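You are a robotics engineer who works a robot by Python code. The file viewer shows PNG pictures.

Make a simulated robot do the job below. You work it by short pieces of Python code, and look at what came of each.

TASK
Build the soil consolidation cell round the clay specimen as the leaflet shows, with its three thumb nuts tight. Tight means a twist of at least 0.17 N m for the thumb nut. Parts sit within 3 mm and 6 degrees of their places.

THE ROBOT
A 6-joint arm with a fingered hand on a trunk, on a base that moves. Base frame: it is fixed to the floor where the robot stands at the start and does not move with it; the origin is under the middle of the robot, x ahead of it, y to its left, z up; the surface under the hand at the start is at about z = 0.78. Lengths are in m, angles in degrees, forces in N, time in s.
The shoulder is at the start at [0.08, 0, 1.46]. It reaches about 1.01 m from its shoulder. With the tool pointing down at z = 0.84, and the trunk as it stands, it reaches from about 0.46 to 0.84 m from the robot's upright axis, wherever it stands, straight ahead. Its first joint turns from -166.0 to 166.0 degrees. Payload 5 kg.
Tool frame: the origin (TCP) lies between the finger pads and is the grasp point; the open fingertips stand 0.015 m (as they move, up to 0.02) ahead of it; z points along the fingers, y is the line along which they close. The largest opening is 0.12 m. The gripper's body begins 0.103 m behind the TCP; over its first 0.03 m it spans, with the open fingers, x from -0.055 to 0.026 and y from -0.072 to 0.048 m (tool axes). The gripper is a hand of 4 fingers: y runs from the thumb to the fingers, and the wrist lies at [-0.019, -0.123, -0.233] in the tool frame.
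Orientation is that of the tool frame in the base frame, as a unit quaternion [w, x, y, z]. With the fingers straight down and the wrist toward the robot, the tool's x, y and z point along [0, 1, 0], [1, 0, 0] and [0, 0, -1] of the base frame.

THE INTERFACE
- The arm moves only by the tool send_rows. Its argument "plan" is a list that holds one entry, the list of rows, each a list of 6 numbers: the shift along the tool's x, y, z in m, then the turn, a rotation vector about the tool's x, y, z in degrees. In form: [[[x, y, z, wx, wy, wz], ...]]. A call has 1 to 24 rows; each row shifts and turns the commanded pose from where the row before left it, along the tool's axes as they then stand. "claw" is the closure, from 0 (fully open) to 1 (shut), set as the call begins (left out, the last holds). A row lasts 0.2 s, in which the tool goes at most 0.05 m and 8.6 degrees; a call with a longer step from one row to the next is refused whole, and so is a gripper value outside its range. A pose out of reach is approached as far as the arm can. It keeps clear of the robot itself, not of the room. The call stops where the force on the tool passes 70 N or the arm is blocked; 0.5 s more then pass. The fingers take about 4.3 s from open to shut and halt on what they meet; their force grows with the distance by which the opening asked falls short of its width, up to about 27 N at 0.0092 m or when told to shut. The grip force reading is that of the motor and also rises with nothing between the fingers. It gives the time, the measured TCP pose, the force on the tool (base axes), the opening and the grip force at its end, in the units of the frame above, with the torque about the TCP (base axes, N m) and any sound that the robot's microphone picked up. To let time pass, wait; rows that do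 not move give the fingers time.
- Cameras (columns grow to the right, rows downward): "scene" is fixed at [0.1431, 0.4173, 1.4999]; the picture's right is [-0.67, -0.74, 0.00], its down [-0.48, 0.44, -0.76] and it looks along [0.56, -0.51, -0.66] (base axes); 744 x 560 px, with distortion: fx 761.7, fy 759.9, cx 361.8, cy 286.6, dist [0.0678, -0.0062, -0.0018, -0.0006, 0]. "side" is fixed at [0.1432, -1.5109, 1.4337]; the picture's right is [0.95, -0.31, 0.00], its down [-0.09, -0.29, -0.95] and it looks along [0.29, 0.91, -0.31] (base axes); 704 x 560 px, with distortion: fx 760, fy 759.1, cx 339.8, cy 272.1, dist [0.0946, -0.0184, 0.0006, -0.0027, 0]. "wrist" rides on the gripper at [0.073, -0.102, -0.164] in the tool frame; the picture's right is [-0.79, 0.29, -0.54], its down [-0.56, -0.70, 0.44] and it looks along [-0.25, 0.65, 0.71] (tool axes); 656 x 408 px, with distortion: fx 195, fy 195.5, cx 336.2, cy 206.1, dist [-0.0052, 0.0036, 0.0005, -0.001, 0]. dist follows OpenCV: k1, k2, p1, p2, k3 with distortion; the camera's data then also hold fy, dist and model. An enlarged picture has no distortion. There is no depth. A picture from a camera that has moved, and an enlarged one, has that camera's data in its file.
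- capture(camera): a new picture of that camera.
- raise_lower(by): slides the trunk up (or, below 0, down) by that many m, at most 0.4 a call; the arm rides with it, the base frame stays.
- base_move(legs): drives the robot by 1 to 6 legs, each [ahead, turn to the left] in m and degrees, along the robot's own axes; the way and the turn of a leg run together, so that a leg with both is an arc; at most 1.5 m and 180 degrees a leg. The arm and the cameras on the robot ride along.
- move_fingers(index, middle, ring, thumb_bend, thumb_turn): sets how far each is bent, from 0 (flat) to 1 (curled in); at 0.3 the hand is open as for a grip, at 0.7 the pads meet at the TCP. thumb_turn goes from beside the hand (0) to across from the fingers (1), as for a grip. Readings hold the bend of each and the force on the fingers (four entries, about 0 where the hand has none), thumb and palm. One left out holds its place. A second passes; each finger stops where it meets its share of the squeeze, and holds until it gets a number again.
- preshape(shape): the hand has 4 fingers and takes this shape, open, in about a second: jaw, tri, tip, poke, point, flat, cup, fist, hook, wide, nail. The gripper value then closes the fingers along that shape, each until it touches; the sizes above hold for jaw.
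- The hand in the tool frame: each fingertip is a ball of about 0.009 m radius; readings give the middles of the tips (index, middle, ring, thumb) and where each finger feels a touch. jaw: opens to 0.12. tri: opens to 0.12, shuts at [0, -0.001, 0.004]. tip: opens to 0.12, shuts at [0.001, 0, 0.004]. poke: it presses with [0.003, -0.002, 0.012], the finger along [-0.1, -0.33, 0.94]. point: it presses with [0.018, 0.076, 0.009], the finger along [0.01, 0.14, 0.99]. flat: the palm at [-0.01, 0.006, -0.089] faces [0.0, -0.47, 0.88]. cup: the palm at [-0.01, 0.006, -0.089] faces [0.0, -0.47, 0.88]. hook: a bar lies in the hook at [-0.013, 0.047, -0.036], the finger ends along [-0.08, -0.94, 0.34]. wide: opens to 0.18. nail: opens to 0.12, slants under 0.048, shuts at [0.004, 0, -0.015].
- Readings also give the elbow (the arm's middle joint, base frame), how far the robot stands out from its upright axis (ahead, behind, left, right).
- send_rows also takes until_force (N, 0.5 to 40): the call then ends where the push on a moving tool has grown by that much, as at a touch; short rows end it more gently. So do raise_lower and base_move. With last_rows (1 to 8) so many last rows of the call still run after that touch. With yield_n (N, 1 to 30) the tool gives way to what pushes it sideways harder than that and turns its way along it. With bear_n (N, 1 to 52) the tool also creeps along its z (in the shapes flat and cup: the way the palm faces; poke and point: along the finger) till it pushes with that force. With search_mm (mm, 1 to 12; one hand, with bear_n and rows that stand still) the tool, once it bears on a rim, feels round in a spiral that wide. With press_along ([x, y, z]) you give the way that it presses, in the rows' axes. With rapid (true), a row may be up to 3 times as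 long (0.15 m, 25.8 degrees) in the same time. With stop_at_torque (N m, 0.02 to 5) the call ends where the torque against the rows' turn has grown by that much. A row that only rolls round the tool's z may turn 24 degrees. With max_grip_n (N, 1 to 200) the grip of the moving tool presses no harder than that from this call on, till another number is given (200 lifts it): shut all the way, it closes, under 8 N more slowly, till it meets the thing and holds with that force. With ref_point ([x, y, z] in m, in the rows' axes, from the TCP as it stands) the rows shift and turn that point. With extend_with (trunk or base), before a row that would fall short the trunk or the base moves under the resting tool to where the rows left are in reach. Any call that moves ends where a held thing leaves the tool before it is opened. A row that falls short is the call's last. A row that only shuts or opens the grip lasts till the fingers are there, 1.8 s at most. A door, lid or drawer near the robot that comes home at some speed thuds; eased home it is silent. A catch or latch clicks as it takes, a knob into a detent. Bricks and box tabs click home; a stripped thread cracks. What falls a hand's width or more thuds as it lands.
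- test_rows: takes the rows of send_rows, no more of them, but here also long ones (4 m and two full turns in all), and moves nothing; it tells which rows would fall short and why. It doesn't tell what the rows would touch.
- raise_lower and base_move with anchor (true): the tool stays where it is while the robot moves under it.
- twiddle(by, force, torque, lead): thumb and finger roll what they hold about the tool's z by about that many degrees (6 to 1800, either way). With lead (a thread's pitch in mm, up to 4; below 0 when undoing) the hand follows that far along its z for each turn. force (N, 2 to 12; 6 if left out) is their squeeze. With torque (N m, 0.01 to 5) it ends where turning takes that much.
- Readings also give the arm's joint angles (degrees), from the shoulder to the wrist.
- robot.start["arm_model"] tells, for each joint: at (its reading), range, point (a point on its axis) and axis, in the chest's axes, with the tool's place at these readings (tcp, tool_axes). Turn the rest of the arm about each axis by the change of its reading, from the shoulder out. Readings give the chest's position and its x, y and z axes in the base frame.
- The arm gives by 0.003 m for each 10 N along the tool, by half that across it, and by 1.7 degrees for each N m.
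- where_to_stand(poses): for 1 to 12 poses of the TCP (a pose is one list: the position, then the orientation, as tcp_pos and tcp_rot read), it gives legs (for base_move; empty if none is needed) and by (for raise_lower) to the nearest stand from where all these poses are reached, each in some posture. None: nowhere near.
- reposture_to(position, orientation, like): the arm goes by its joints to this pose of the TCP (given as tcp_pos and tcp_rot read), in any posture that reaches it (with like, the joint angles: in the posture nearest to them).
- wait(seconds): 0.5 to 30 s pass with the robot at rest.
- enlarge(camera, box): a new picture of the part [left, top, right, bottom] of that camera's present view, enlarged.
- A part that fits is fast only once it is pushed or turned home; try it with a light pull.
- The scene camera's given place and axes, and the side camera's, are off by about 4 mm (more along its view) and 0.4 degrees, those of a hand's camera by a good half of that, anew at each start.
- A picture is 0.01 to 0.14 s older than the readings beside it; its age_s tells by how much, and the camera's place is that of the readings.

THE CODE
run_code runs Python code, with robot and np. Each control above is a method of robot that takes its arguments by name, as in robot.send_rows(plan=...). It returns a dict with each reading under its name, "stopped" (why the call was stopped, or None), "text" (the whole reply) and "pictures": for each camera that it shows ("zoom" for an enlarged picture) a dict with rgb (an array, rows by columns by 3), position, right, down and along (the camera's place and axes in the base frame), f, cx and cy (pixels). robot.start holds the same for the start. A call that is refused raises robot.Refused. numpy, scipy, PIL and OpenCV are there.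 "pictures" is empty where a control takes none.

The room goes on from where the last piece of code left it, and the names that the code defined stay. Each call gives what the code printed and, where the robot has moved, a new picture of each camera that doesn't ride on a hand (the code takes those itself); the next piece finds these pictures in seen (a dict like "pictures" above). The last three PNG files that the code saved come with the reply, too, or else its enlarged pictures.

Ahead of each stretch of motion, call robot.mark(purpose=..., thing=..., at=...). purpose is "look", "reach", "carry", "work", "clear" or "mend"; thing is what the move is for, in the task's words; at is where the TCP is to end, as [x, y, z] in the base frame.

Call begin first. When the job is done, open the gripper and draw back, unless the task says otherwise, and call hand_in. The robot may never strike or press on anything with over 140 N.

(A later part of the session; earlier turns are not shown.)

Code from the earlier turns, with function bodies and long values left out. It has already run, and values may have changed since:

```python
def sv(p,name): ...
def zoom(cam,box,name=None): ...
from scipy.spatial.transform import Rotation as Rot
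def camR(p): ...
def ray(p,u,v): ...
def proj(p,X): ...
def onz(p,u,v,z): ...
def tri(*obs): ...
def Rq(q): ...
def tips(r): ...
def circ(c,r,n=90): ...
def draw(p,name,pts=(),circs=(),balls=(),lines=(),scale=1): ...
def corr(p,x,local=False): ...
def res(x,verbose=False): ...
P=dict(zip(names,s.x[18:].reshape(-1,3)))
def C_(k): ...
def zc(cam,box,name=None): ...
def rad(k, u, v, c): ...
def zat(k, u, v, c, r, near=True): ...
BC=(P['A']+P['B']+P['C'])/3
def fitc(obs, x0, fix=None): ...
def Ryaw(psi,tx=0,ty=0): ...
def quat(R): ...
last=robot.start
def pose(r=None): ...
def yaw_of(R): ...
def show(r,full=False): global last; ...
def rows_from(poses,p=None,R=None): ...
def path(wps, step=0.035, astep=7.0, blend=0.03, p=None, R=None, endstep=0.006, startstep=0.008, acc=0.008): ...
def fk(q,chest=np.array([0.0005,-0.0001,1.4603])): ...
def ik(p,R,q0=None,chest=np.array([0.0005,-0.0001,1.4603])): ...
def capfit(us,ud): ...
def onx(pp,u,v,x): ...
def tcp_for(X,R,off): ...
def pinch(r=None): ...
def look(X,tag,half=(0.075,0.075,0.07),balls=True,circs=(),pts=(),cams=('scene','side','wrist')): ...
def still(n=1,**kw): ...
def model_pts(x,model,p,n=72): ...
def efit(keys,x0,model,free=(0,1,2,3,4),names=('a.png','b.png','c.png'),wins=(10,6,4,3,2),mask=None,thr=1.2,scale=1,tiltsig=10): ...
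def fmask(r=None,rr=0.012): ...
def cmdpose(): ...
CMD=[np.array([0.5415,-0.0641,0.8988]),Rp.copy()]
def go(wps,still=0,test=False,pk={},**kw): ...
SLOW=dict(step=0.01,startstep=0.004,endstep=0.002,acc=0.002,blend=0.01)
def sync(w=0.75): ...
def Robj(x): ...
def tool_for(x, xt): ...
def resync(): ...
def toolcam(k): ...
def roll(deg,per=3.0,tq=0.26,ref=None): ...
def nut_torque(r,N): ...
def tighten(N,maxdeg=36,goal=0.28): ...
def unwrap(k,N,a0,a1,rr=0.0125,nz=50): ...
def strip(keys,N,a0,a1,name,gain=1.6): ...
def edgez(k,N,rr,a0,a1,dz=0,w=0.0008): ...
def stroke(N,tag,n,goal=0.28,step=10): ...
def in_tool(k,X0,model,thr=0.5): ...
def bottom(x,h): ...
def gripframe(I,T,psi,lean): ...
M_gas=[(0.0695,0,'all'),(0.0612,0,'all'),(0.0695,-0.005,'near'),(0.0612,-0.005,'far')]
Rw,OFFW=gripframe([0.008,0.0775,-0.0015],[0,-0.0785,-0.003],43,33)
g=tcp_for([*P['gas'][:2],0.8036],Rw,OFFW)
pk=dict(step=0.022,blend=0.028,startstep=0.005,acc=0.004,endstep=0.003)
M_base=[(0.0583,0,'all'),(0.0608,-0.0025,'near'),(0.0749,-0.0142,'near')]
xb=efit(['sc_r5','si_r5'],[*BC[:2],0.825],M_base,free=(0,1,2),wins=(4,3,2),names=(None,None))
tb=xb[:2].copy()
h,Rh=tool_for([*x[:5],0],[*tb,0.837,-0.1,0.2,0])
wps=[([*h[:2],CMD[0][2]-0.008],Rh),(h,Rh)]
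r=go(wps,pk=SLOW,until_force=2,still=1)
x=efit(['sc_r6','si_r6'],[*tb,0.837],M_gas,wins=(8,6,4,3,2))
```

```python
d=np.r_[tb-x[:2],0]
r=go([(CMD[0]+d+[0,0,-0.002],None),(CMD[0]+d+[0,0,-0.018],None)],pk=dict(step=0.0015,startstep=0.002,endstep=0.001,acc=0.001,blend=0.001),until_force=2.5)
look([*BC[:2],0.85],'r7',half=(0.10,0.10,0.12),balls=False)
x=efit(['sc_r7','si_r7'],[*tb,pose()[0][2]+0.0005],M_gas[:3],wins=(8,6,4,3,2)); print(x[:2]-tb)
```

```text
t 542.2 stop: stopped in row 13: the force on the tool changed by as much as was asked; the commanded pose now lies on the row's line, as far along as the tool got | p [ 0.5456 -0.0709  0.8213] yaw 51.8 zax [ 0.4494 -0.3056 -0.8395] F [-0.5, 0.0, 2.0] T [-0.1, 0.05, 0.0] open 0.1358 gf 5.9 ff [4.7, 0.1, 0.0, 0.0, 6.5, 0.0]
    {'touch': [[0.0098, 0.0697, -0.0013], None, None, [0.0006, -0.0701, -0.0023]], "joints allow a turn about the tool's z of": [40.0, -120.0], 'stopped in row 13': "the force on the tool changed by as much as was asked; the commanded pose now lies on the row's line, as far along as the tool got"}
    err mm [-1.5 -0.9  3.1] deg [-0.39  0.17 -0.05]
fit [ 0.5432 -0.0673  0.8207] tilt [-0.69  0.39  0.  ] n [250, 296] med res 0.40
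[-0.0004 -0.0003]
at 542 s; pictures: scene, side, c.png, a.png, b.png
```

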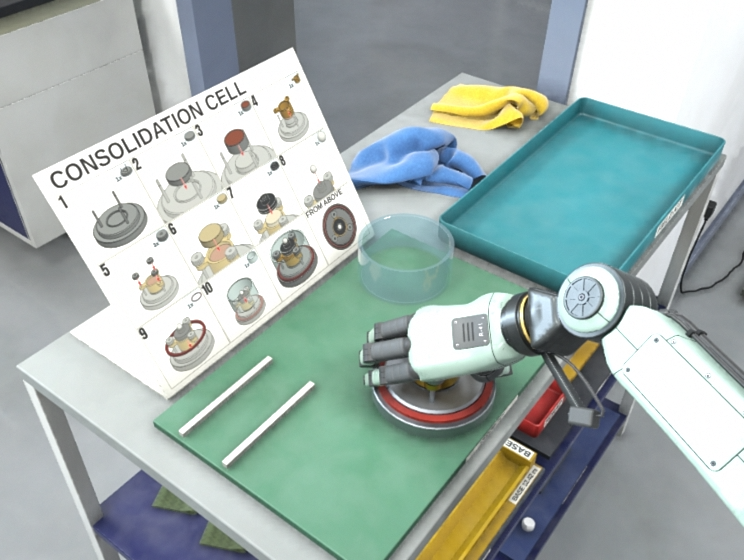

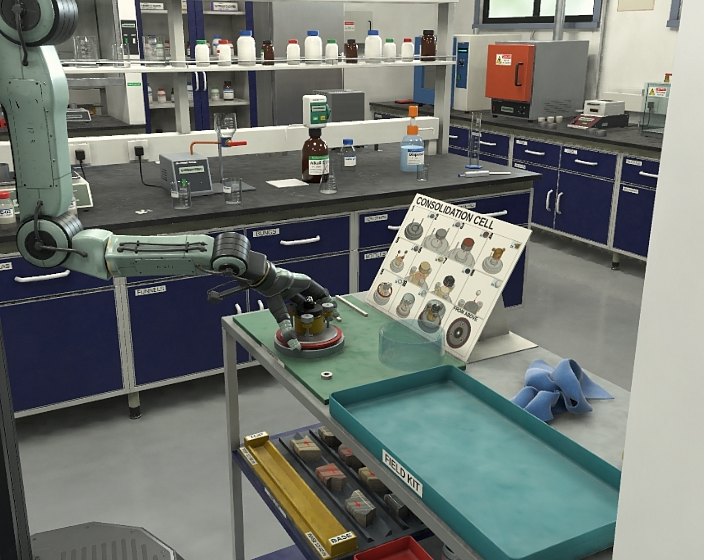

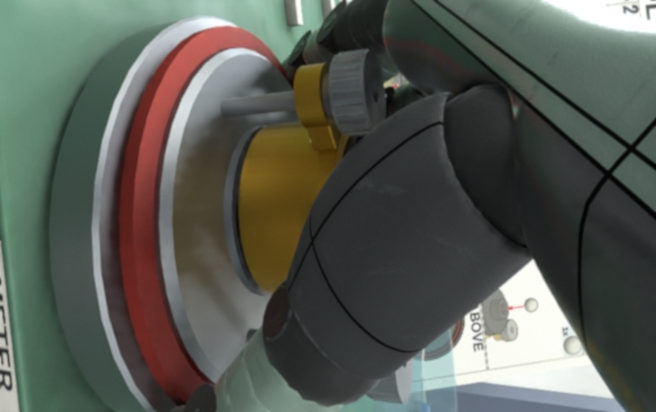

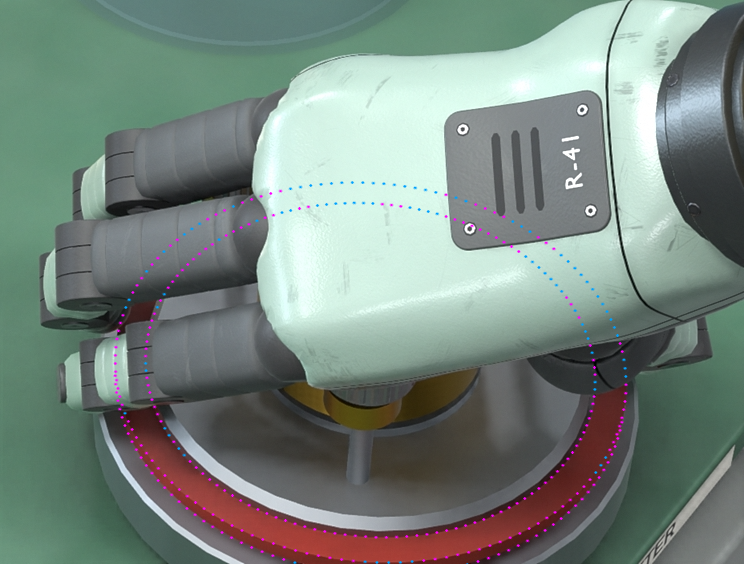

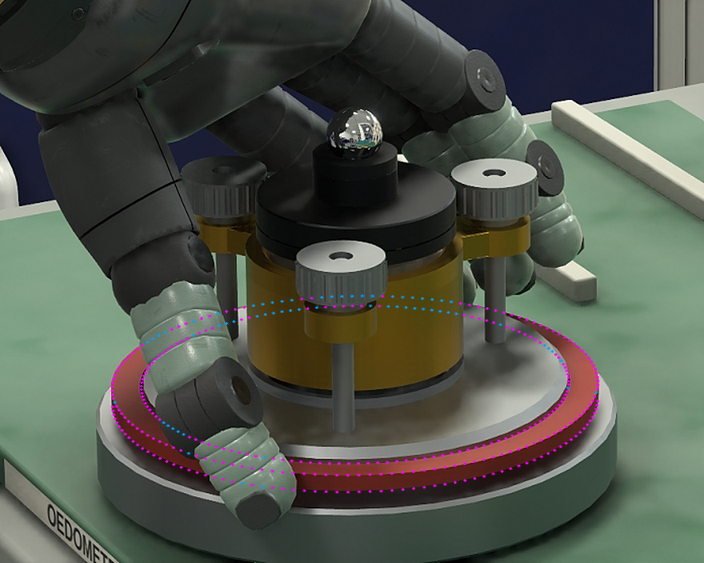

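```python
CMD[0]=np.array([0.5468,-0.0703,0.8208])
robot.mark(purpose='clear',thing='red gasket ring',at=[0.547,-0.070,0.821])
r=still(1,claw=0.17)
assert r['opening']>0.144
robot.mark(purpose='reach',thing='clear cell wall',at=[0.723,-0.191,0.846])
Rc=Ryaw(10,1,0); OFFC=np.array([-0.006,0.0,-0.001])
g=tcp_for([*P['cyl'][:2],0.872],Rc,OFFC)
wps=[([*CMD[0][:2],0.945],None),([*g[:2],0.945],Rc),(g,Rc)]; pk=dict(step=0.027,startstep=0.004,endstep=0.004,acc=0.005,blend=0.028)
r=go(wps,pk=pk,still=1); print(r['fingertips'],tips(r))
look([*BC[:2],0.845],'r8',half=(0.10,0.10,0.12),balls=False,cams=('scene','side'))
x=efit(['sc_r8','si_r8'],[*tb,0.8173],[(0.0695,0,'all'),(0.0695,-0.005,'near')],wins=(6,4,3,2)); print(x[:2]-tb)
look([*P['cyl'][:2],0.85],'y1',half=(0.11,0.11,0.12),cams=('wrist',))
M_cyl=[(0.0669,0,'all'),(0.0616,0,'all')]
est=in_tool('wr_y1',P['cyl'],M_cyl,thr=0.6); print(est-CMD[0],pose()[0]-CMD[0],cmdpose()[0]-CMD[0])
```

```text
t 543.6 stop: None | p [ 0.5466 -0.0699  0.821 ] yaw 51.7 zax [ 0.4488 -0.3019 -0.8411] F [-0.4, -1.0, 0.4] T [0.0, -0.01, 0.01] open 0.1507 gf 0.0 ff [0.1, 0.0, 0.1, 0.0, 0.1, 0.1]
    {'mean force': [-0.06, -0.02, 0.33], "joints allow a turn about the tool's z of": [40.0, -120.0]}
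t 548.0 stop: None | p [ 0.7232 -0.1928  0.8696] yaw 10.2 zax [-0.021  -0.0033 -0.9998] F [-0.1, 0.0, 0.2] T [0.0, 0.02, -0.02] open 0.1506 gf 0.1 ff [0.0, 0.1, 0.1, 0.1, 0.0, 0.0]
    {"joints allow a turn about the tool's z of": [110.0, -40.0]}
    err mm [ 0.5 -0.6 -1.4] deg [-0.01  0.22  0.23]
[[0.0081, 0.0824, -0.0062], [-0.014, 0.0836, -0.005], [-0.0362, 0.084, -0.0084], [0.0001, -0.0839, -0.007]] [[ 0.803  -0.1702  0.8741]
 [ 0.808  -0.1917  0.8728]
 [ 0.8125 -0.2135  0.8762]
 [ 0.6408 -0.2076  0.8784]]
fit [ 0.5431 -0.0667  0.8175] tilt [ 0.05 -0.08  0.  ] n [177, 184] med res 0.46
[-0.0004  0.0003]
fit [ 0.7242 -0.1984  0.8529] tilt [0. 0. 0.] n [222] med res 0.55
[ 0.     -0.0001 -0.0008] [ 0.0005 -0.0006 -0.0014] [ 0.0008 -0.0004 -0.0011]
at 548 s; pictures: scene, side, a.png, b.png, c.png
```

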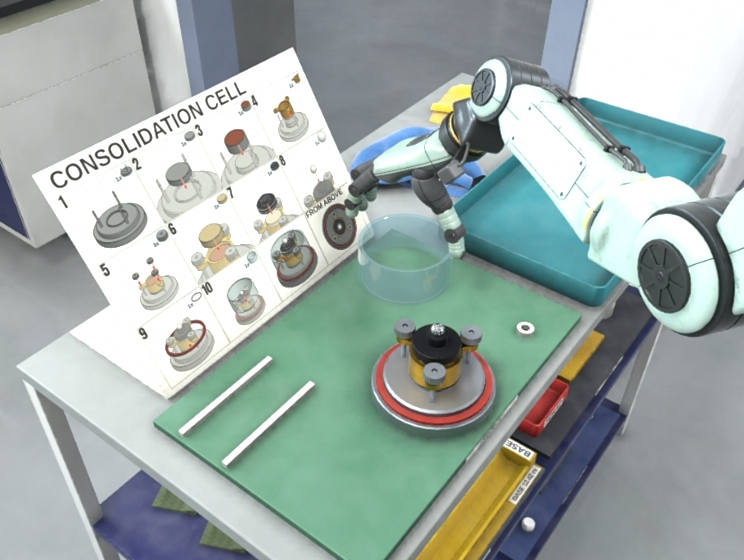

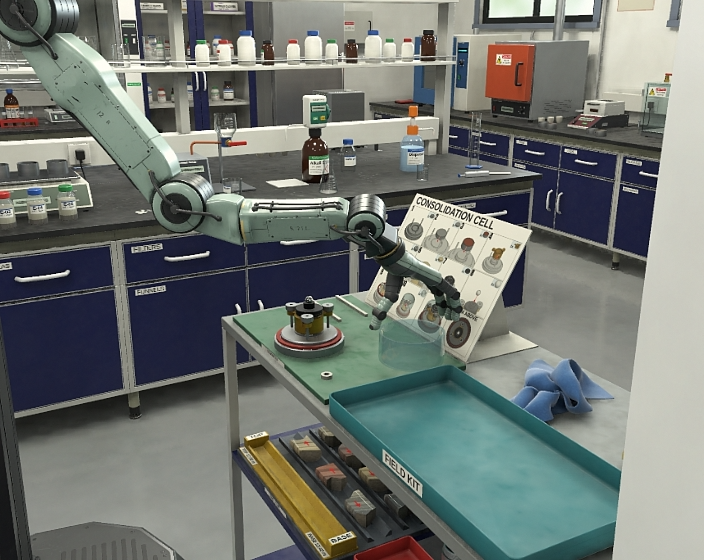

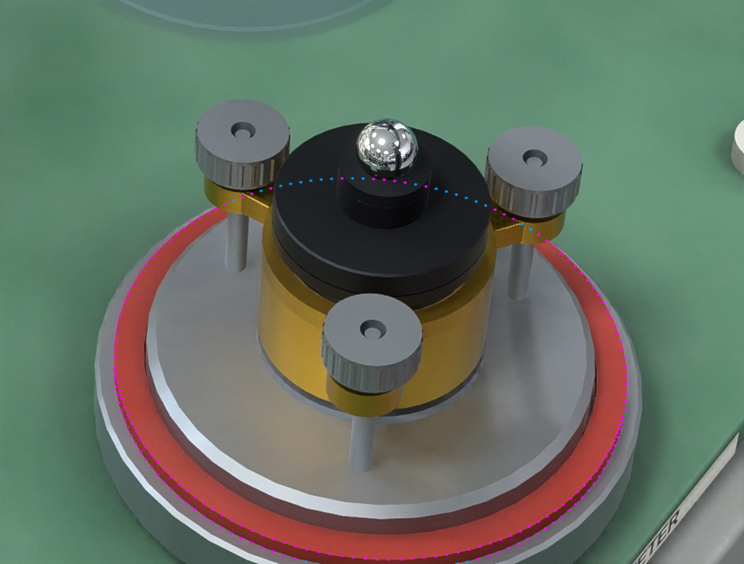

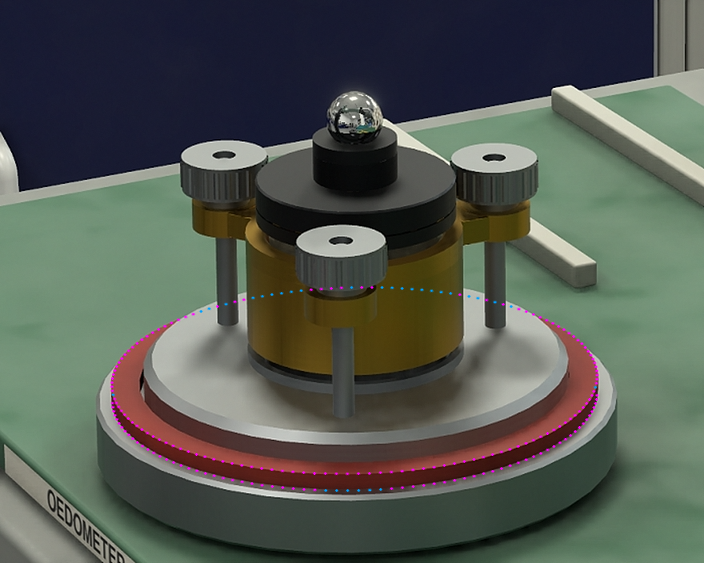

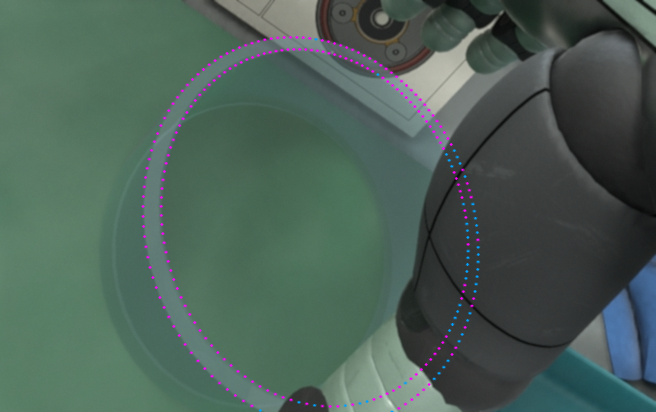

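```python
CMD[0]=CMD[0]+[0.0003,-0.0003,-0.0008]
g[2]=0.8458
r=go([(g,Rc)],pk=SLOW,until_force=3)
assert not r['stopped']
r=still(4,claw=0.36,max_grip_n=11); print(r['fingertips'],tips(r))
look([*P['cyl'][:2],0.84],'y2',half=(0.11,0.11,0.12),balls=False)
M_cyl=[(0.0669,0,'all'),(0.0616,0,'all'),(0.0669,-0.0597,'near')]
x=efit(['sc_y2','si_y2'],P['cyl'],M_cyl,wins=(6,4,3,2),thr=0.6); print(x[:3]-P['cyl'])
```

```text
t 549.6 stop: None | p [ 0.7221 -0.1922  0.8453] yaw 10.2 zax [-0.021  -0.0033 -0.9998] F [0.1, -0.1, -0.3] T [-0.01, 0.04, 0.0] open 0.1506 gf 0.0 ff [0.1, 0.1, 0.0, 0.1, 0.0, 0.0]
    {"joints allow a turn about the tool's z of": [100.0, -30.0]}
    err mm [-0.6 -0.  -0.5] deg [-0.01  0.22  0.23]
t 551.4 stop: None | p [ 0.7212 -0.1925  0.8477] yaw 10.2 zax [-0.0236 -0.0064 -0.9997] F [-2.6, -0.1, 2.2] T [-0.08, 0.19, -0.04] open 0.1282 gf 11.3 ff [7.8, 3.4, 1.7, 0.0, 15.9, 0.0]
    {'mean force': [-0.65, 0.09, 1.34], 'touch': [[0.0075, 0.0653, -0.007], [-0.0132, 0.0657, 0.0023], [-0.0331, 0.0608, -0.0008], [-0.0014, -0.0659, -0.0047]], "joints allow a turn about the tool's z of": [100.0, -30.0]}
[[0.0079, 0.0734, 0.0004], [-0.0138, 0.0731, 0.0024], [-0.0361, 0.0683, 0.001], [0.001, -0.0744, -0.0002]] [[ 0.792  -0.1717  0.8455]
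 [ 0.7955 -0.1931  0.8436]
 [ 0.7948 -0.2159  0.8451]
 [ 0.6478 -0.2047  0.8497]]
fit [ 0.7228 -0.198   0.8528] tilt [ 0.13 -0.04  0.  ] n [322, 317] med res 0.52
[-0.001   0.0001 -0.0001]
at 551 s; pictures: scene, side, c.png, a.png, b.png
```

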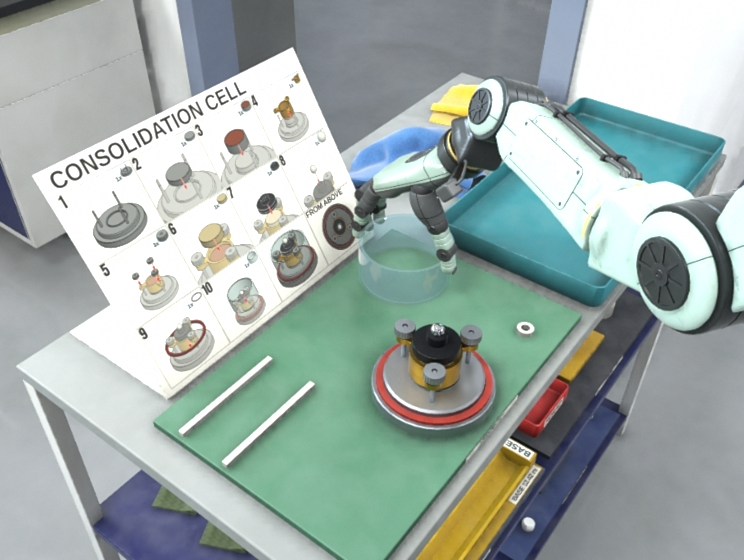

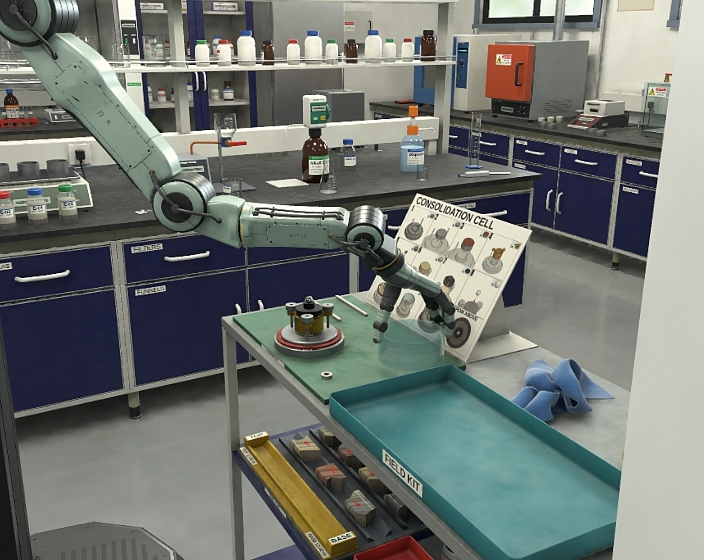

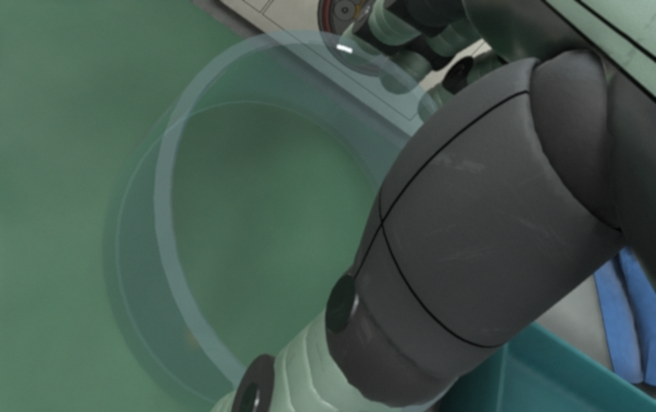

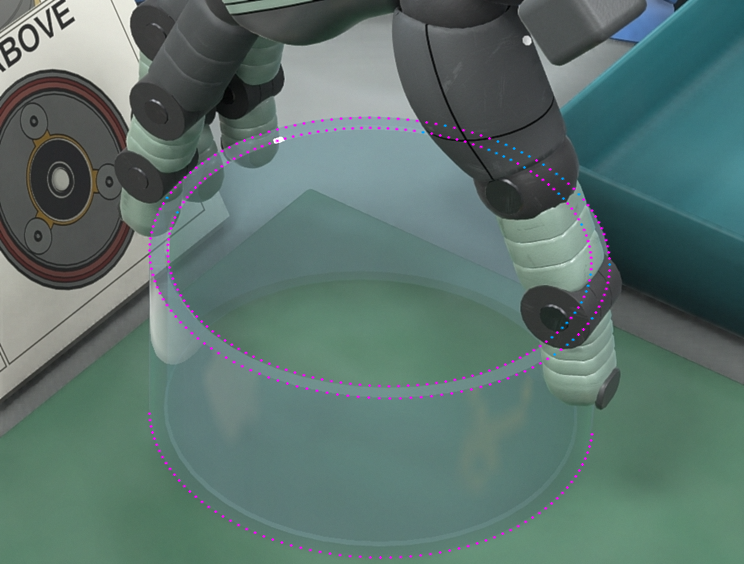

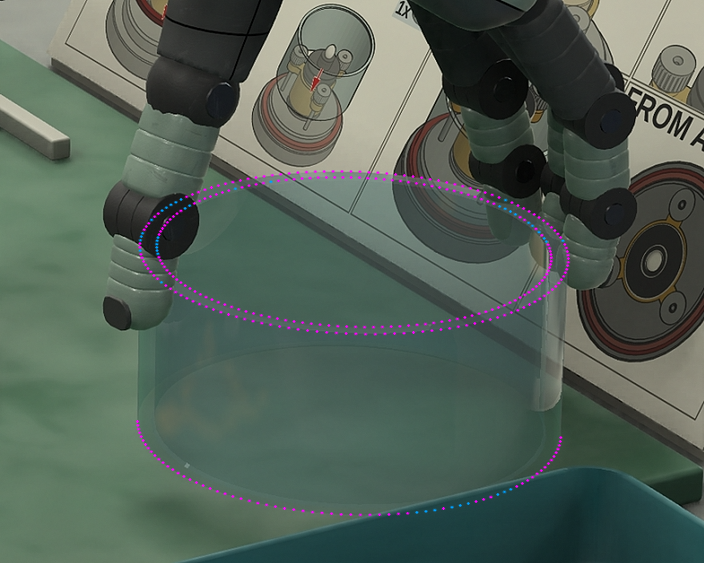

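```python
robot.mark(purpose='carry', thing='clear cell wall', at=[0.543,-0.061,0.870])
x_start=x.copy()
r=go([(CMD[0]+[0,0,0.014],None)],still=2,pk=dict(step=0.004,startstep=0.002,endstep=0.002,acc=0.001,blend=0.002))
look(x[:3]+[0,0,-0.01],'cy5',half=(0.1,0.1,0.09))
x0=x.copy(); x0[2]+=0.013
x=efit(['sc_cy5','si_cy5'],x0,M_cyl,thr=0.6,wins=(14,10,6,4,3,2))
print(x, bottom(x,0.0597))
```

```text
t 553.3 stop: None | p [ 0.7223 -0.1923  0.8602] yaw 10.2 zax [-0.021  -0.0033 -0.9998] F [0.2, 0.4, -1.3] T [-0.01, 0.01, 0.01] open 0.1274 gf 11.6 ff [6.8, 3.9, 2.2, 0.0, 12.8, 0.0]
    {'mean force': [0.07, -0.14, -1.34], 'touch': [[0.0085, 0.0648, -0.0068], [-0.0125, 0.0671, 0.0022], [-0.0318, 0.0617, 0.0002], [-0.0022, -0.0652, -0.0026]], "joints allow a turn about the tool's z of": [110.0, -40.0]}
    err mm [-0.4 -0.1  0.4] deg [-0.01  0.22  0.23]
fit [ 0.7236 -0.1985  0.8655] tilt [ 0.94 -0.46  0.  ] n [319, 318] med res 0.50
[ 0.7236 -0.1985  0.8655  0.9373 -0.4596  0.    ] [ 0.724  -0.1975  0.8058]
at 553 s; pictures: scene, side, c.png, a.png, b.png
```

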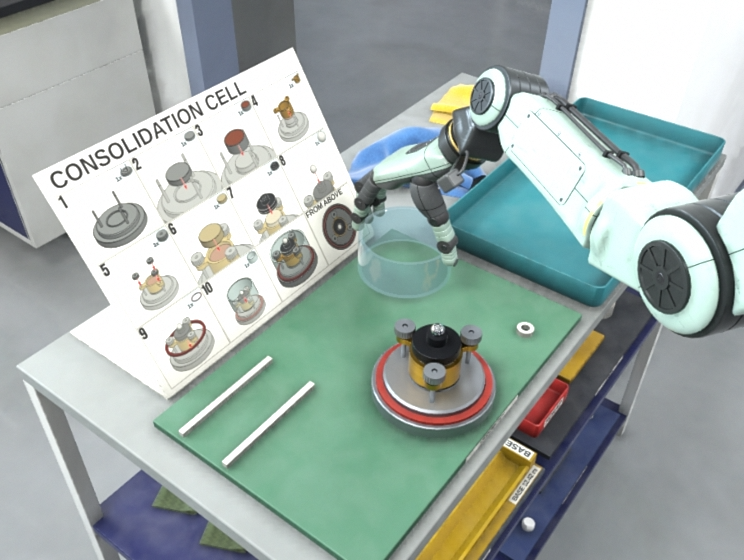

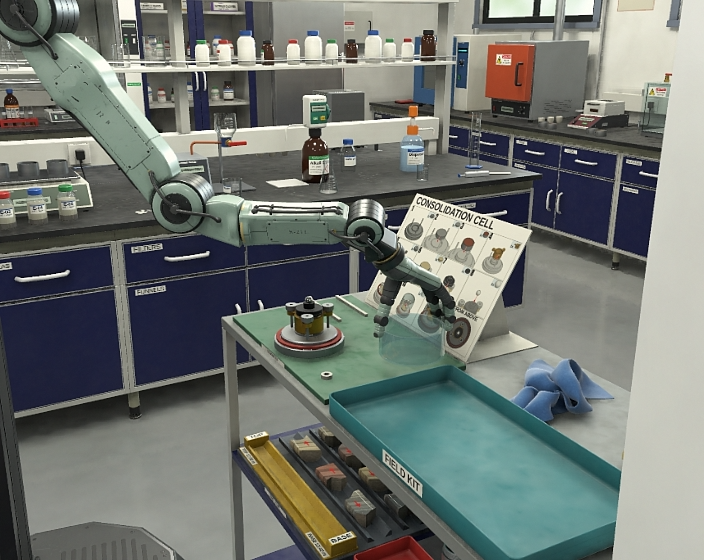

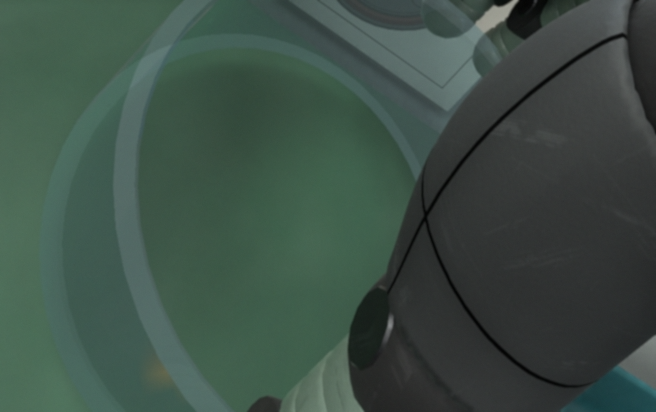

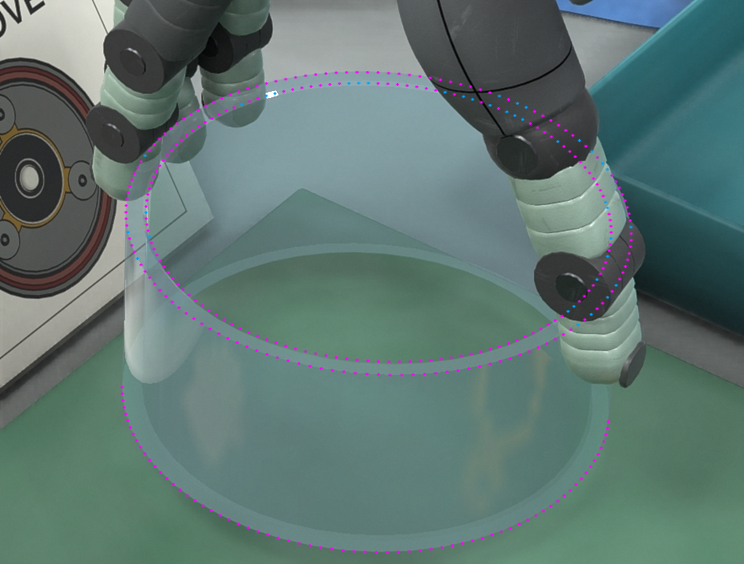

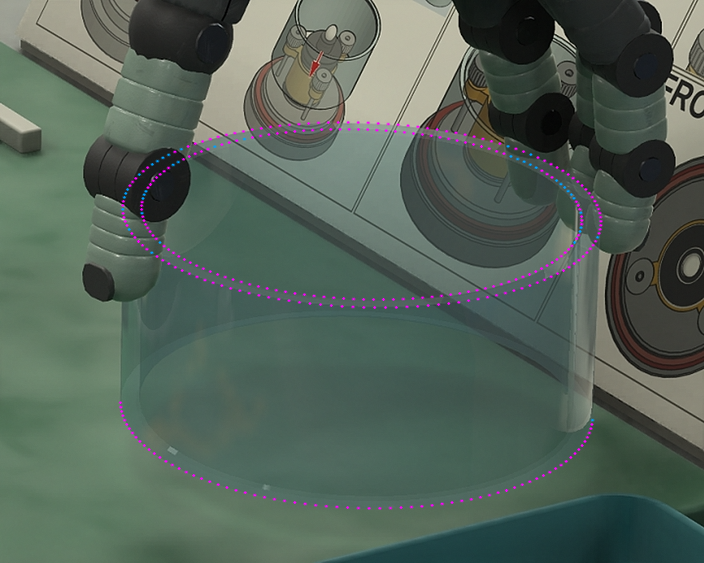

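```python
import time
print(tips(last))
p,R=pose()
for t in last['touch']: 
    w=p+R@np.array(t); print(w, np.linalg.norm(w[:2]-x[:2]))
time.sleep(2)
look(x[:3]+[0,0,-0.02],'cy6',half=(0.1,0.1,0.09),cams=('scene','side'))
x2=efit(['sc_cy6','si_cy6'],x,M_cyl,thr=0.6,wins=(6,4,3,2),names=(None,None))
xt=np.array([tb[0],tb[1],0.948,0,0,0])
pt,Rt=tool_for(x2,xt); print(pt,Rt[:,2])
pk=dict(step=0.022,blend=0.028,startstep=0.003,acc=0.004,endstep=0.003)
wps=[(CMD[0]+[-0.02,0.012,0.13],None),(np.array([pt[0],pt[1],0.992]),Rt),(pt,Rt)]
ps=path(wps,p=CMD[0],R=CMD[1],**pk)
for q,Rq in ps:
    c=q+(x2[:3]-CMD[0]); print(q.round(4),'bottom z %.4f'%(c[2]-0.0597),'dist %.4f'%np.linalg.norm(c[:2]-tb))
go(wps,test=True,pk=pk)
```

```text
[[ 0.7931 -0.1715  0.8582]
 [ 0.7966 -0.1929  0.8562]
 [ 0.795  -0.2146  0.8587]
 [ 0.6499 -0.2059  0.862 ]]
[ 0.7847 -0.1724  0.8656] 0.0664628537725175
[ 0.7905 -0.1927  0.8566] 0.06718324437966228
[ 0.7886 -0.2126  0.8587] 0.0666084854912396
[ 0.6586 -0.206   0.8642] 0.0653992923117336
fit [ 0.7236 -0.1986  0.8654] tilt [ 0.96 -0.45  0.  ] n [326, 315] med res 0.51
[ 0.5427 -0.0607  0.9423] [-0.025  -0.0198 -0.9995]
[ 0.7222 -0.1919  0.8634] bottom z 0.8092 dist 0.2224
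[ 0.7211 -0.1912  0.8706] bottom z 0.8165 dist 0.2211
[ 0.7194 -0.1902  0.8816] bottom z 0.8275 dist 0.2191
[ 0.7171 -0.1888  0.8962] bottom z 0.8421 dist 0.2165
[ 0.7143 -0.1871  0.9145] bottom z 0.8604 dist 0.2132
[ 0.7111 -0.1852  0.9354] bottom z 0.8813 dist 0.2095
[ 0.7079 -0.1833  0.9564] bottom z 0.9023 dist 0.2058
[ 0.7026 -0.1798  0.9766] bottom z 0.9225 dist 0.1995
[ 0.689  -0.1699  0.9887] bottom z 0.9346 dist 0.1826
[ 0.672  -0.1572  0.9902] bottom z 0.9361 dist 0.1614
[ 0.6549 -0.1445  0.9905] bottom z 0.9363 dist 0.1401
[ 0.6379 -0.1318  0.9907] bottom z 0.9366 dist 0.1188
[ 0.6208 -0.119   0.9909] bottom z 0.9368 dist 0.0975
[ 0.6037 -0.1063  0.9912] bottom z 0.9370 dist 0.0762
[ 0.5866 -0.0935  0.9914] bottom z 0.9373 dist 0.0549
[ 0.5696 -0.0808  0.9916] bottom z 0.9375 dist 0.0336
[ 0.5529 -0.0683  0.9899] bottom z 0.9357 dist 0.0128
[ 0.5436 -0.0614  0.9769] bottom z 0.9228 dist 0.0012
[ 0.5427 -0.0607  0.9627] bottom z 0.9086 dist 0.0001
[ 0.5427 -0.0607  0.9521] bottom z 0.8980 dist 0.0001
[ 0.5427 -0.0607  0.9454] bottom z 0.8912 dist 0.0001
[ 0.5427 -0.0607  0.9423] bottom z 0.8882 dist 0.0001
22 every row is in reach
fingertips at the last pose, as now bent (base frame): [[0.613, -0.04, 0.939], [0.616, -0.062, 0.938], [0.615, -0.083, 0.941], [0.469, -0.075, 0.944]]
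at 553 s; pictures: scene, side, a.png, b.png
```

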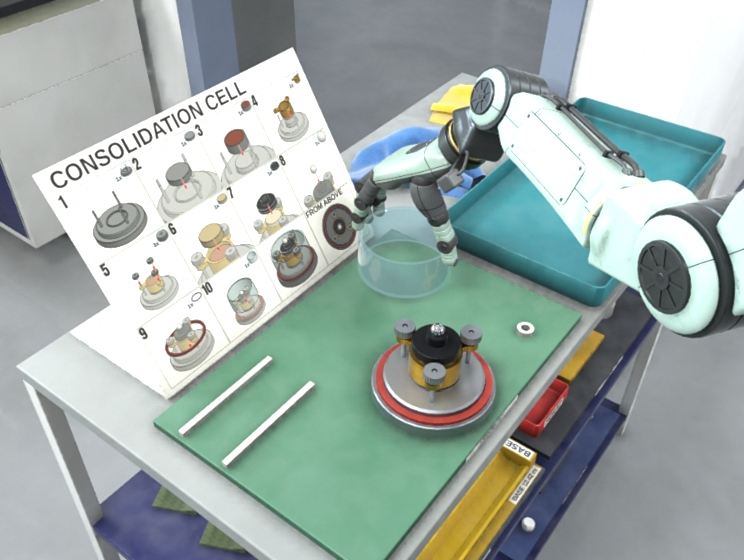

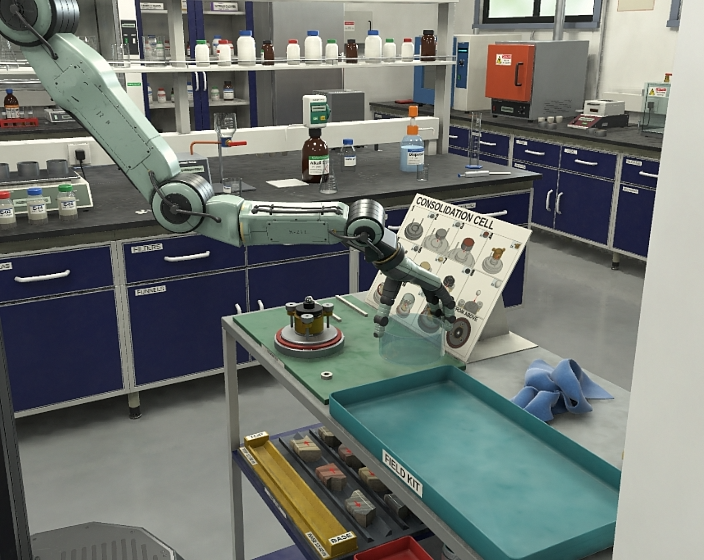

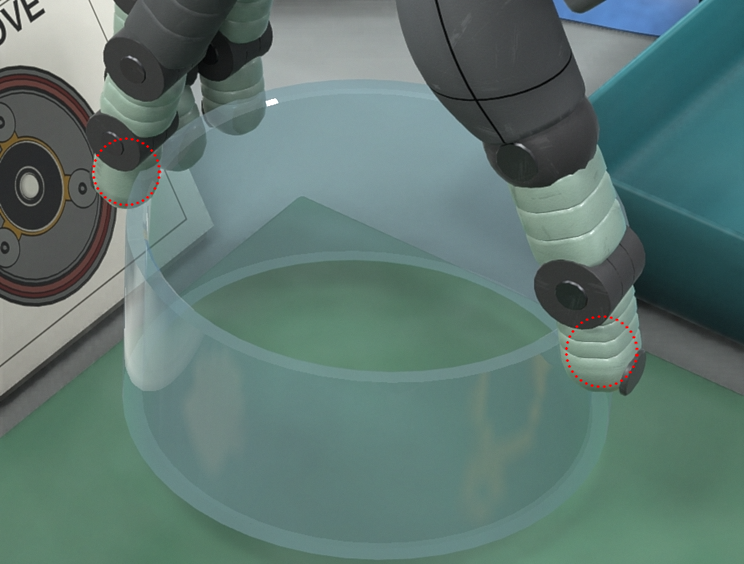

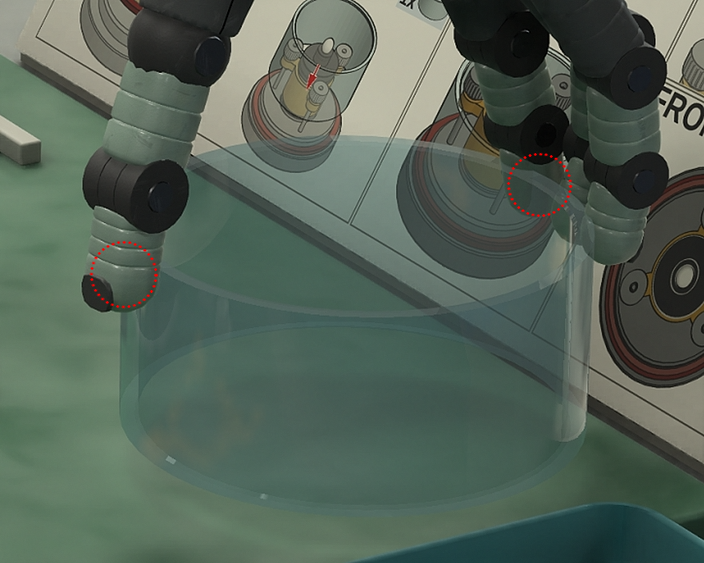

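```python
r=show(robot.wait(seconds=2))
look(x[:3]+[0,0,-0.02],'cy7',half=(0.1,0.1,0.09),cams=('scene','side'))
x3=efit(['sc_cy7','si_cy7'],x2,M_cyl,thr=0.6,wins=(6,4,3,2),names=(None,None))
print((x3-x2)[:3]*1e3,(x3-x2)[3:])
print(tips(last))
```

```text
Traceback (most recent call last):
  File "code99", line 1, in <module>
    r=show(robot.wait(seconds=2))
  File "code15", line 16, in show
    p,R=pose(r)
        ~~~~^^^
  File "code15", line 11, in pose
    r=r or last; return np.array(r['tcp_pos'],float),Rq(r['tcp_rot'])
                                                     ~~^^^^^^^^^^^^^^
TypeError: 'numpy.ndarray' object is not callable
at 555 s; pictures: scene, side
```

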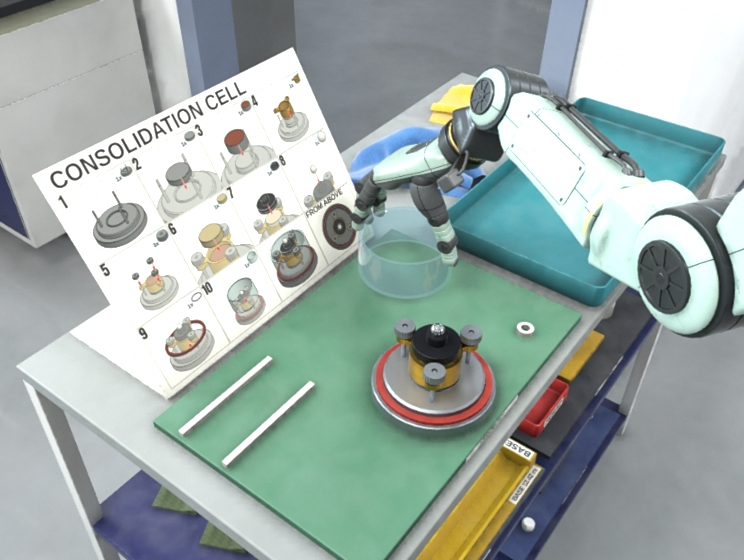

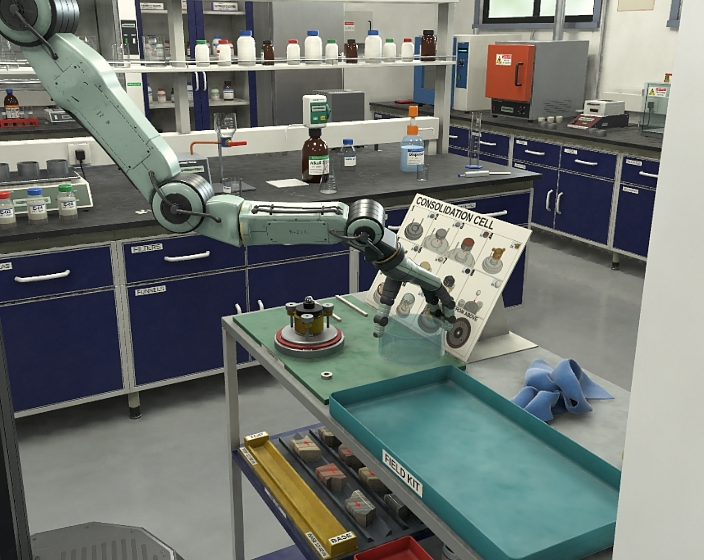

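```python
def Rq(q): return Rot.from_quat([q[1],q[2],q[3],q[0]]).as_matrix()
import types
def names_of(fn):
    s=set(fn.__code__.co_names)
    def rec(co):
        for k in co.co_consts:
            if isinstance(k,types.CodeType): s.update(k.co_names); rec(k)
    rec(fn.__code__); return s
G_=globals()
used={}
for n_,fn in list(G_.items()):
    if isinstance(fn,types.FunctionType) and fn.__globals__ is G_:
        for m_ in names_of(fn):
            if m_ in ('c','q','t','w','p','R','ps','pt','Rt','pk','wps','f','x','x0','x2','xt','r'): used.setdefault(m_,[]).append(n_)
print(used)
show(last)
look(x[:3]+[0,0,-0.02],'cy7',half=(0.1,0.1,0.09),cams=('scene','side'))
x3=efit(['sc_cy7','si_cy7'],x2,M_cyl,thr=0.6,wins=(6,4,3,2),names=(None,None))
print((x3-x2)[:3]*1e3,(x3-x2)[3:])
print(tips(last))
```

```text
{'x': ['fitc', 'ik', 'capfit', 'efit'], 'R': ['capfit', 'onx'], 'p': ['capfit', 'onx']}
t 555.3 stop: None | p [ 0.7224 -0.1922  0.8602] yaw 10.2 zax [-0.021  -0.0033 -0.9998] F [-0.1, -0.1, -1.1] T [-0.01, 0.04, 0.02] open 0.1257 gf 11.4 ff [6.3, 3.6, 1.7, 0.0, 11.5, 0.0]
    {'mean force': [0.01, 0.04, -1.56], 'touch': [[0.0082, 0.0643, -0.0062], [-0.0126, 0.066, 0.0032], [-0.032, 0.0612, 0.0009], [-0.0015, -0.0659, -0.0028]]}
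fit [ 0.7232 -0.1985  0.8651] tilt [ 0.56 -0.16  0.  ] n [318, 315] med res 0.49
[-0.4132  0.0822 -0.3032] [-0.3972  0.2911  0.    ]
[[ 0.7927 -0.1713  0.8565]
 [ 0.7967 -0.1928  0.8552]
 [ 0.7955 -0.2158  0.8576]
 [ 0.65   -0.2058  0.862 ]]
at 555 s; pictures: a.png, b.png
```

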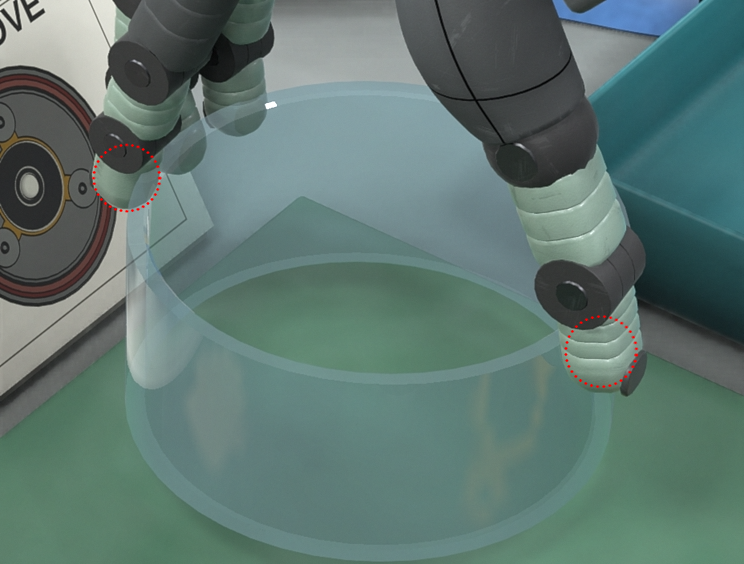

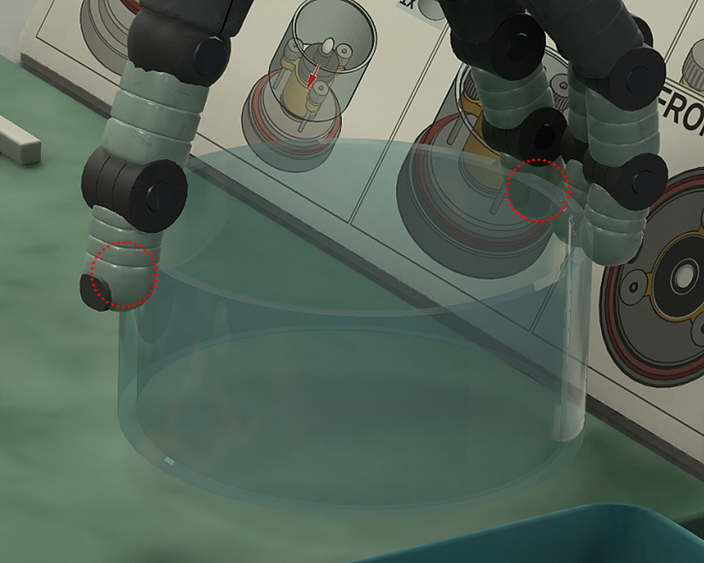

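```python
x=x3.copy()
xt=np.array([tb[0],tb[1],0.946,0,0,0])
pt,Rt=tool_for(x,xt); print(pt,Rt[:,2])
pk=dict(step=0.022,blend=0.028,startstep=0.003,acc=0.004,endstep=0.003)
wps=[(CMD[0]+[-0.022,0.014,0.122],None),(np.array([pt[0],pt[1],0.986]),Rt),(pt,Rt)]
r=go(wps,still=2,pk=pk)
look(xt[:3]+[0,0,-0.05],'cy8',half=(0.12,0.12,0.09))
x=efit(['sc_cy8','si_cy8'],xt,M_cyl,thr=0.6,wins=(14,10,6,4,3,2))
print(x, bottom(x,0.0597), (bottom(x,0.0597)[:2]-tb)*1e3)
print(tips(last))
```

```text
[ 0.5431 -0.0607  0.9407] [-0.02   -0.0128 -0.9997]
t 560.0 stop: None | p [ 0.5413 -0.0601  0.9406] yaw 10.1 zax [-0.0246 -0.0107 -0.9996] F [0.5, -0.3, -1.1] T [0.02, -0.01, -0.03] open 0.1258 gf 11.2 ff [6.2, 3.7, 1.6, 0.0, 11.5, 0.1]
    {'mean force': [-0.14, 0.14, -1.79], 'touch': [[0.0079, 0.0644, -0.0063], [-0.0128, 0.0655, 0.0035], [-0.0334, 0.061, 0.0014], [-0.0026, -0.0662, -0.0029]], "joints allow a turn about the tool's z of": [100.0, -70.0]}
    err mm [-1.8  0.6 -0.1] deg [0.13 0.27 0.14]
fit [ 0.5437 -0.0669  0.9455] tilt [0.1  0.13 0.  ] n [314, 336] med res 0.47
[ 0.5437 -0.0669  0.9455  0.0972  0.126   0.    ] [ 0.5436 -0.0668  0.8858] [0.0051 0.1937]
[[ 0.6117 -0.0393  0.9364]
 [ 0.6156 -0.0609  0.9354]
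 [ 0.6136 -0.0836  0.9384]
 [ 0.4689 -0.0736  0.9427]]
at 560 s; pictures: scene, side, c.png, a.png, b.png
```

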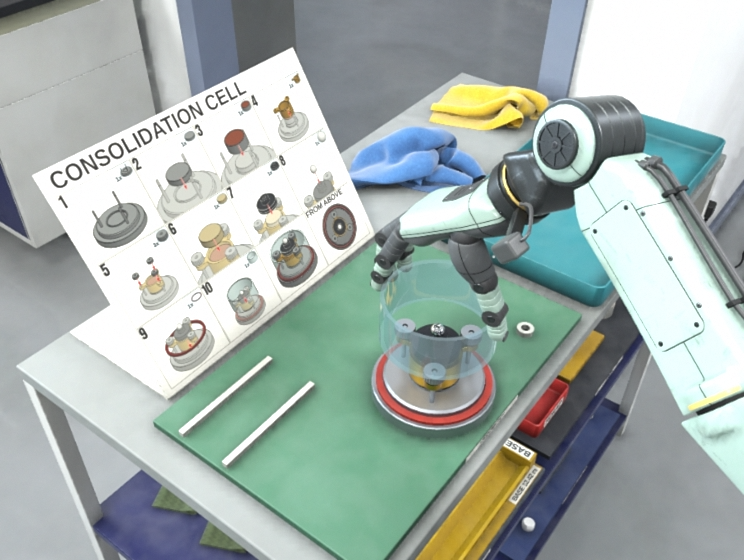

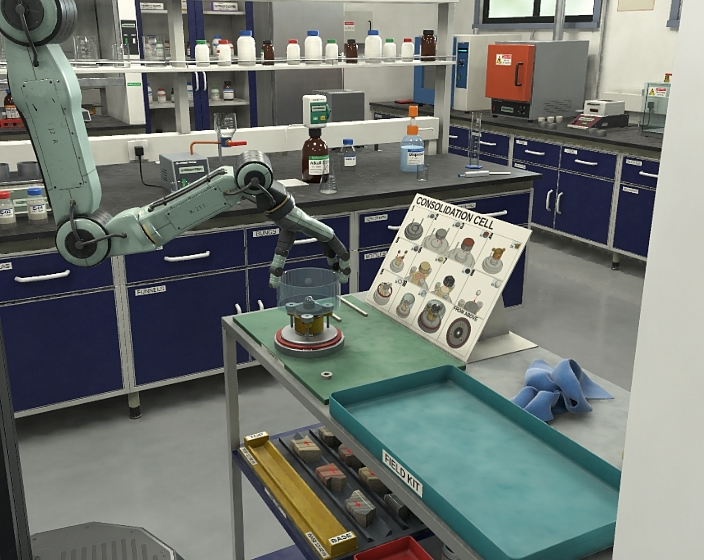

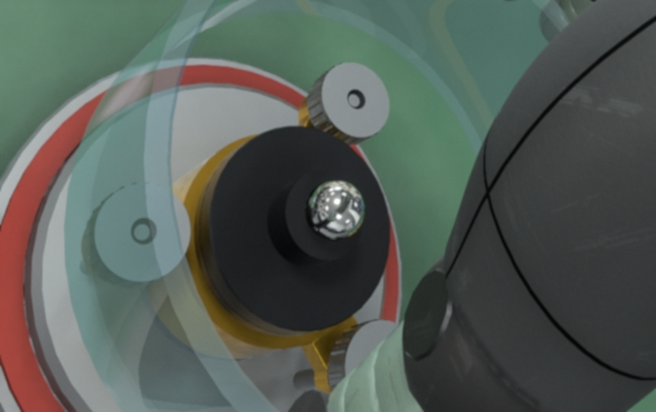

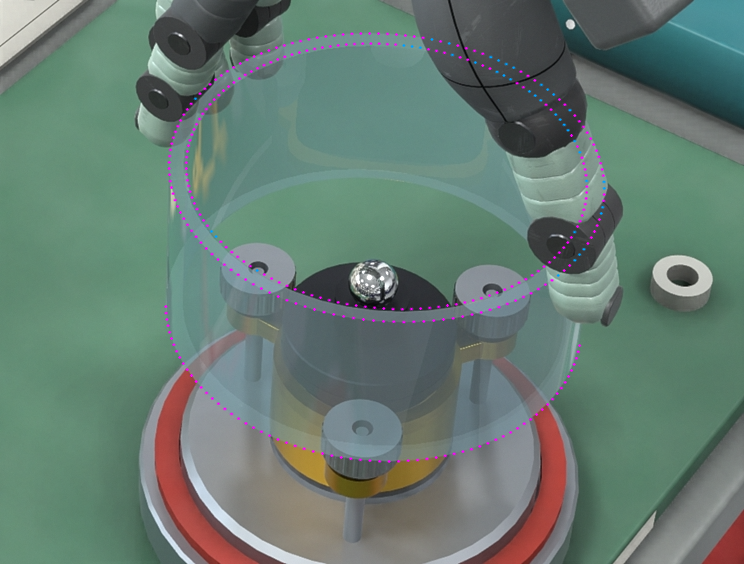

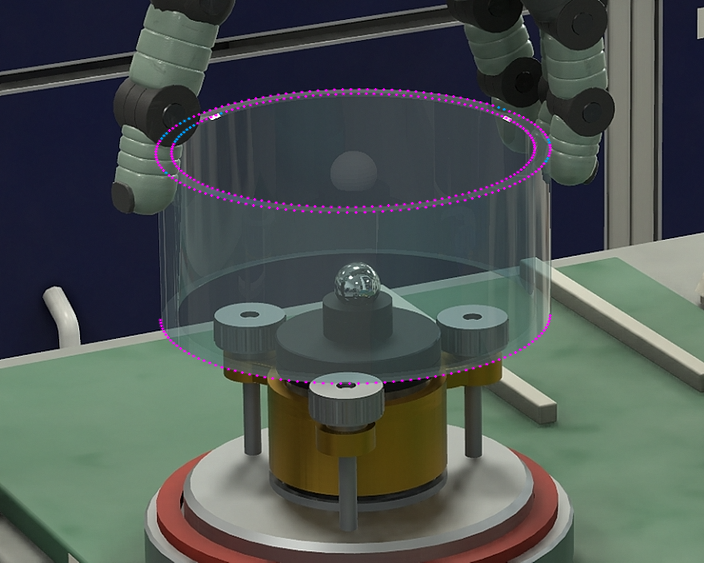

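```python
xt=np.array([tb[0],tb[1],0.828+0.0597,0,0,0])
pt,Rt=tool_for(x,xt); print(pt,Rt[:,2])
r=go([(pt,Rt)],still=2,pk=dict(step=0.005,startstep=0.003,endstep=0.002,acc=0.002,blend=0.002),until_force=4)
look(xt[:3]+[0,0,-0.03],'cy9',half=(0.11,0.11,0.09))
x=efit(['sc_cy9','si_cy9'],xt,M_cyl,thr=0.6,wins=(8,6,4,3,2))
print(x, bottom(x,0.0597), (bottom(x,0.0597)[:2]-tb)*1e3)
```

```text
[ 0.543  -0.0608  0.8828] [-0.0178 -0.0145 -0.9997]
t 563.2 stop: None | p [ 0.5431 -0.0613  0.8822] yaw 10.1 zax [-0.0231 -0.012  -0.9997] F [0.7, -0.3, -1.1] T [0.02, 0.03, 0.0] open 0.1261 gf 11.1 ff [5.8, 3.5, 1.7, 0.1, 11.1, 0.0]
    {'mean force': [-0.11, -0.01, -1.22], 'touch': [[0.0086, 0.0647, -0.007], [-0.013, 0.0661, 0.0033], [-0.033, 0.0609, 0.0011], [-0.0023, -0.066, -0.0027]], "joints allow a turn about the tool's z of": [110.0, -90.0]}
    err mm [ 0.1 -0.5 -0.6] deg [0.15 0.31 0.14]
fit [ 0.5437 -0.0676  0.8874] tilt [ 0.6  -0.09  0.  ] n [300, 311] med res 0.45
[ 0.5437 -0.0676  0.8874  0.6014 -0.094   0.    ] [ 0.5438 -0.067   0.8277] [ 0.1816 -0.0441]
at 563 s; pictures: scene, side, c.png, a.png, b.png
```

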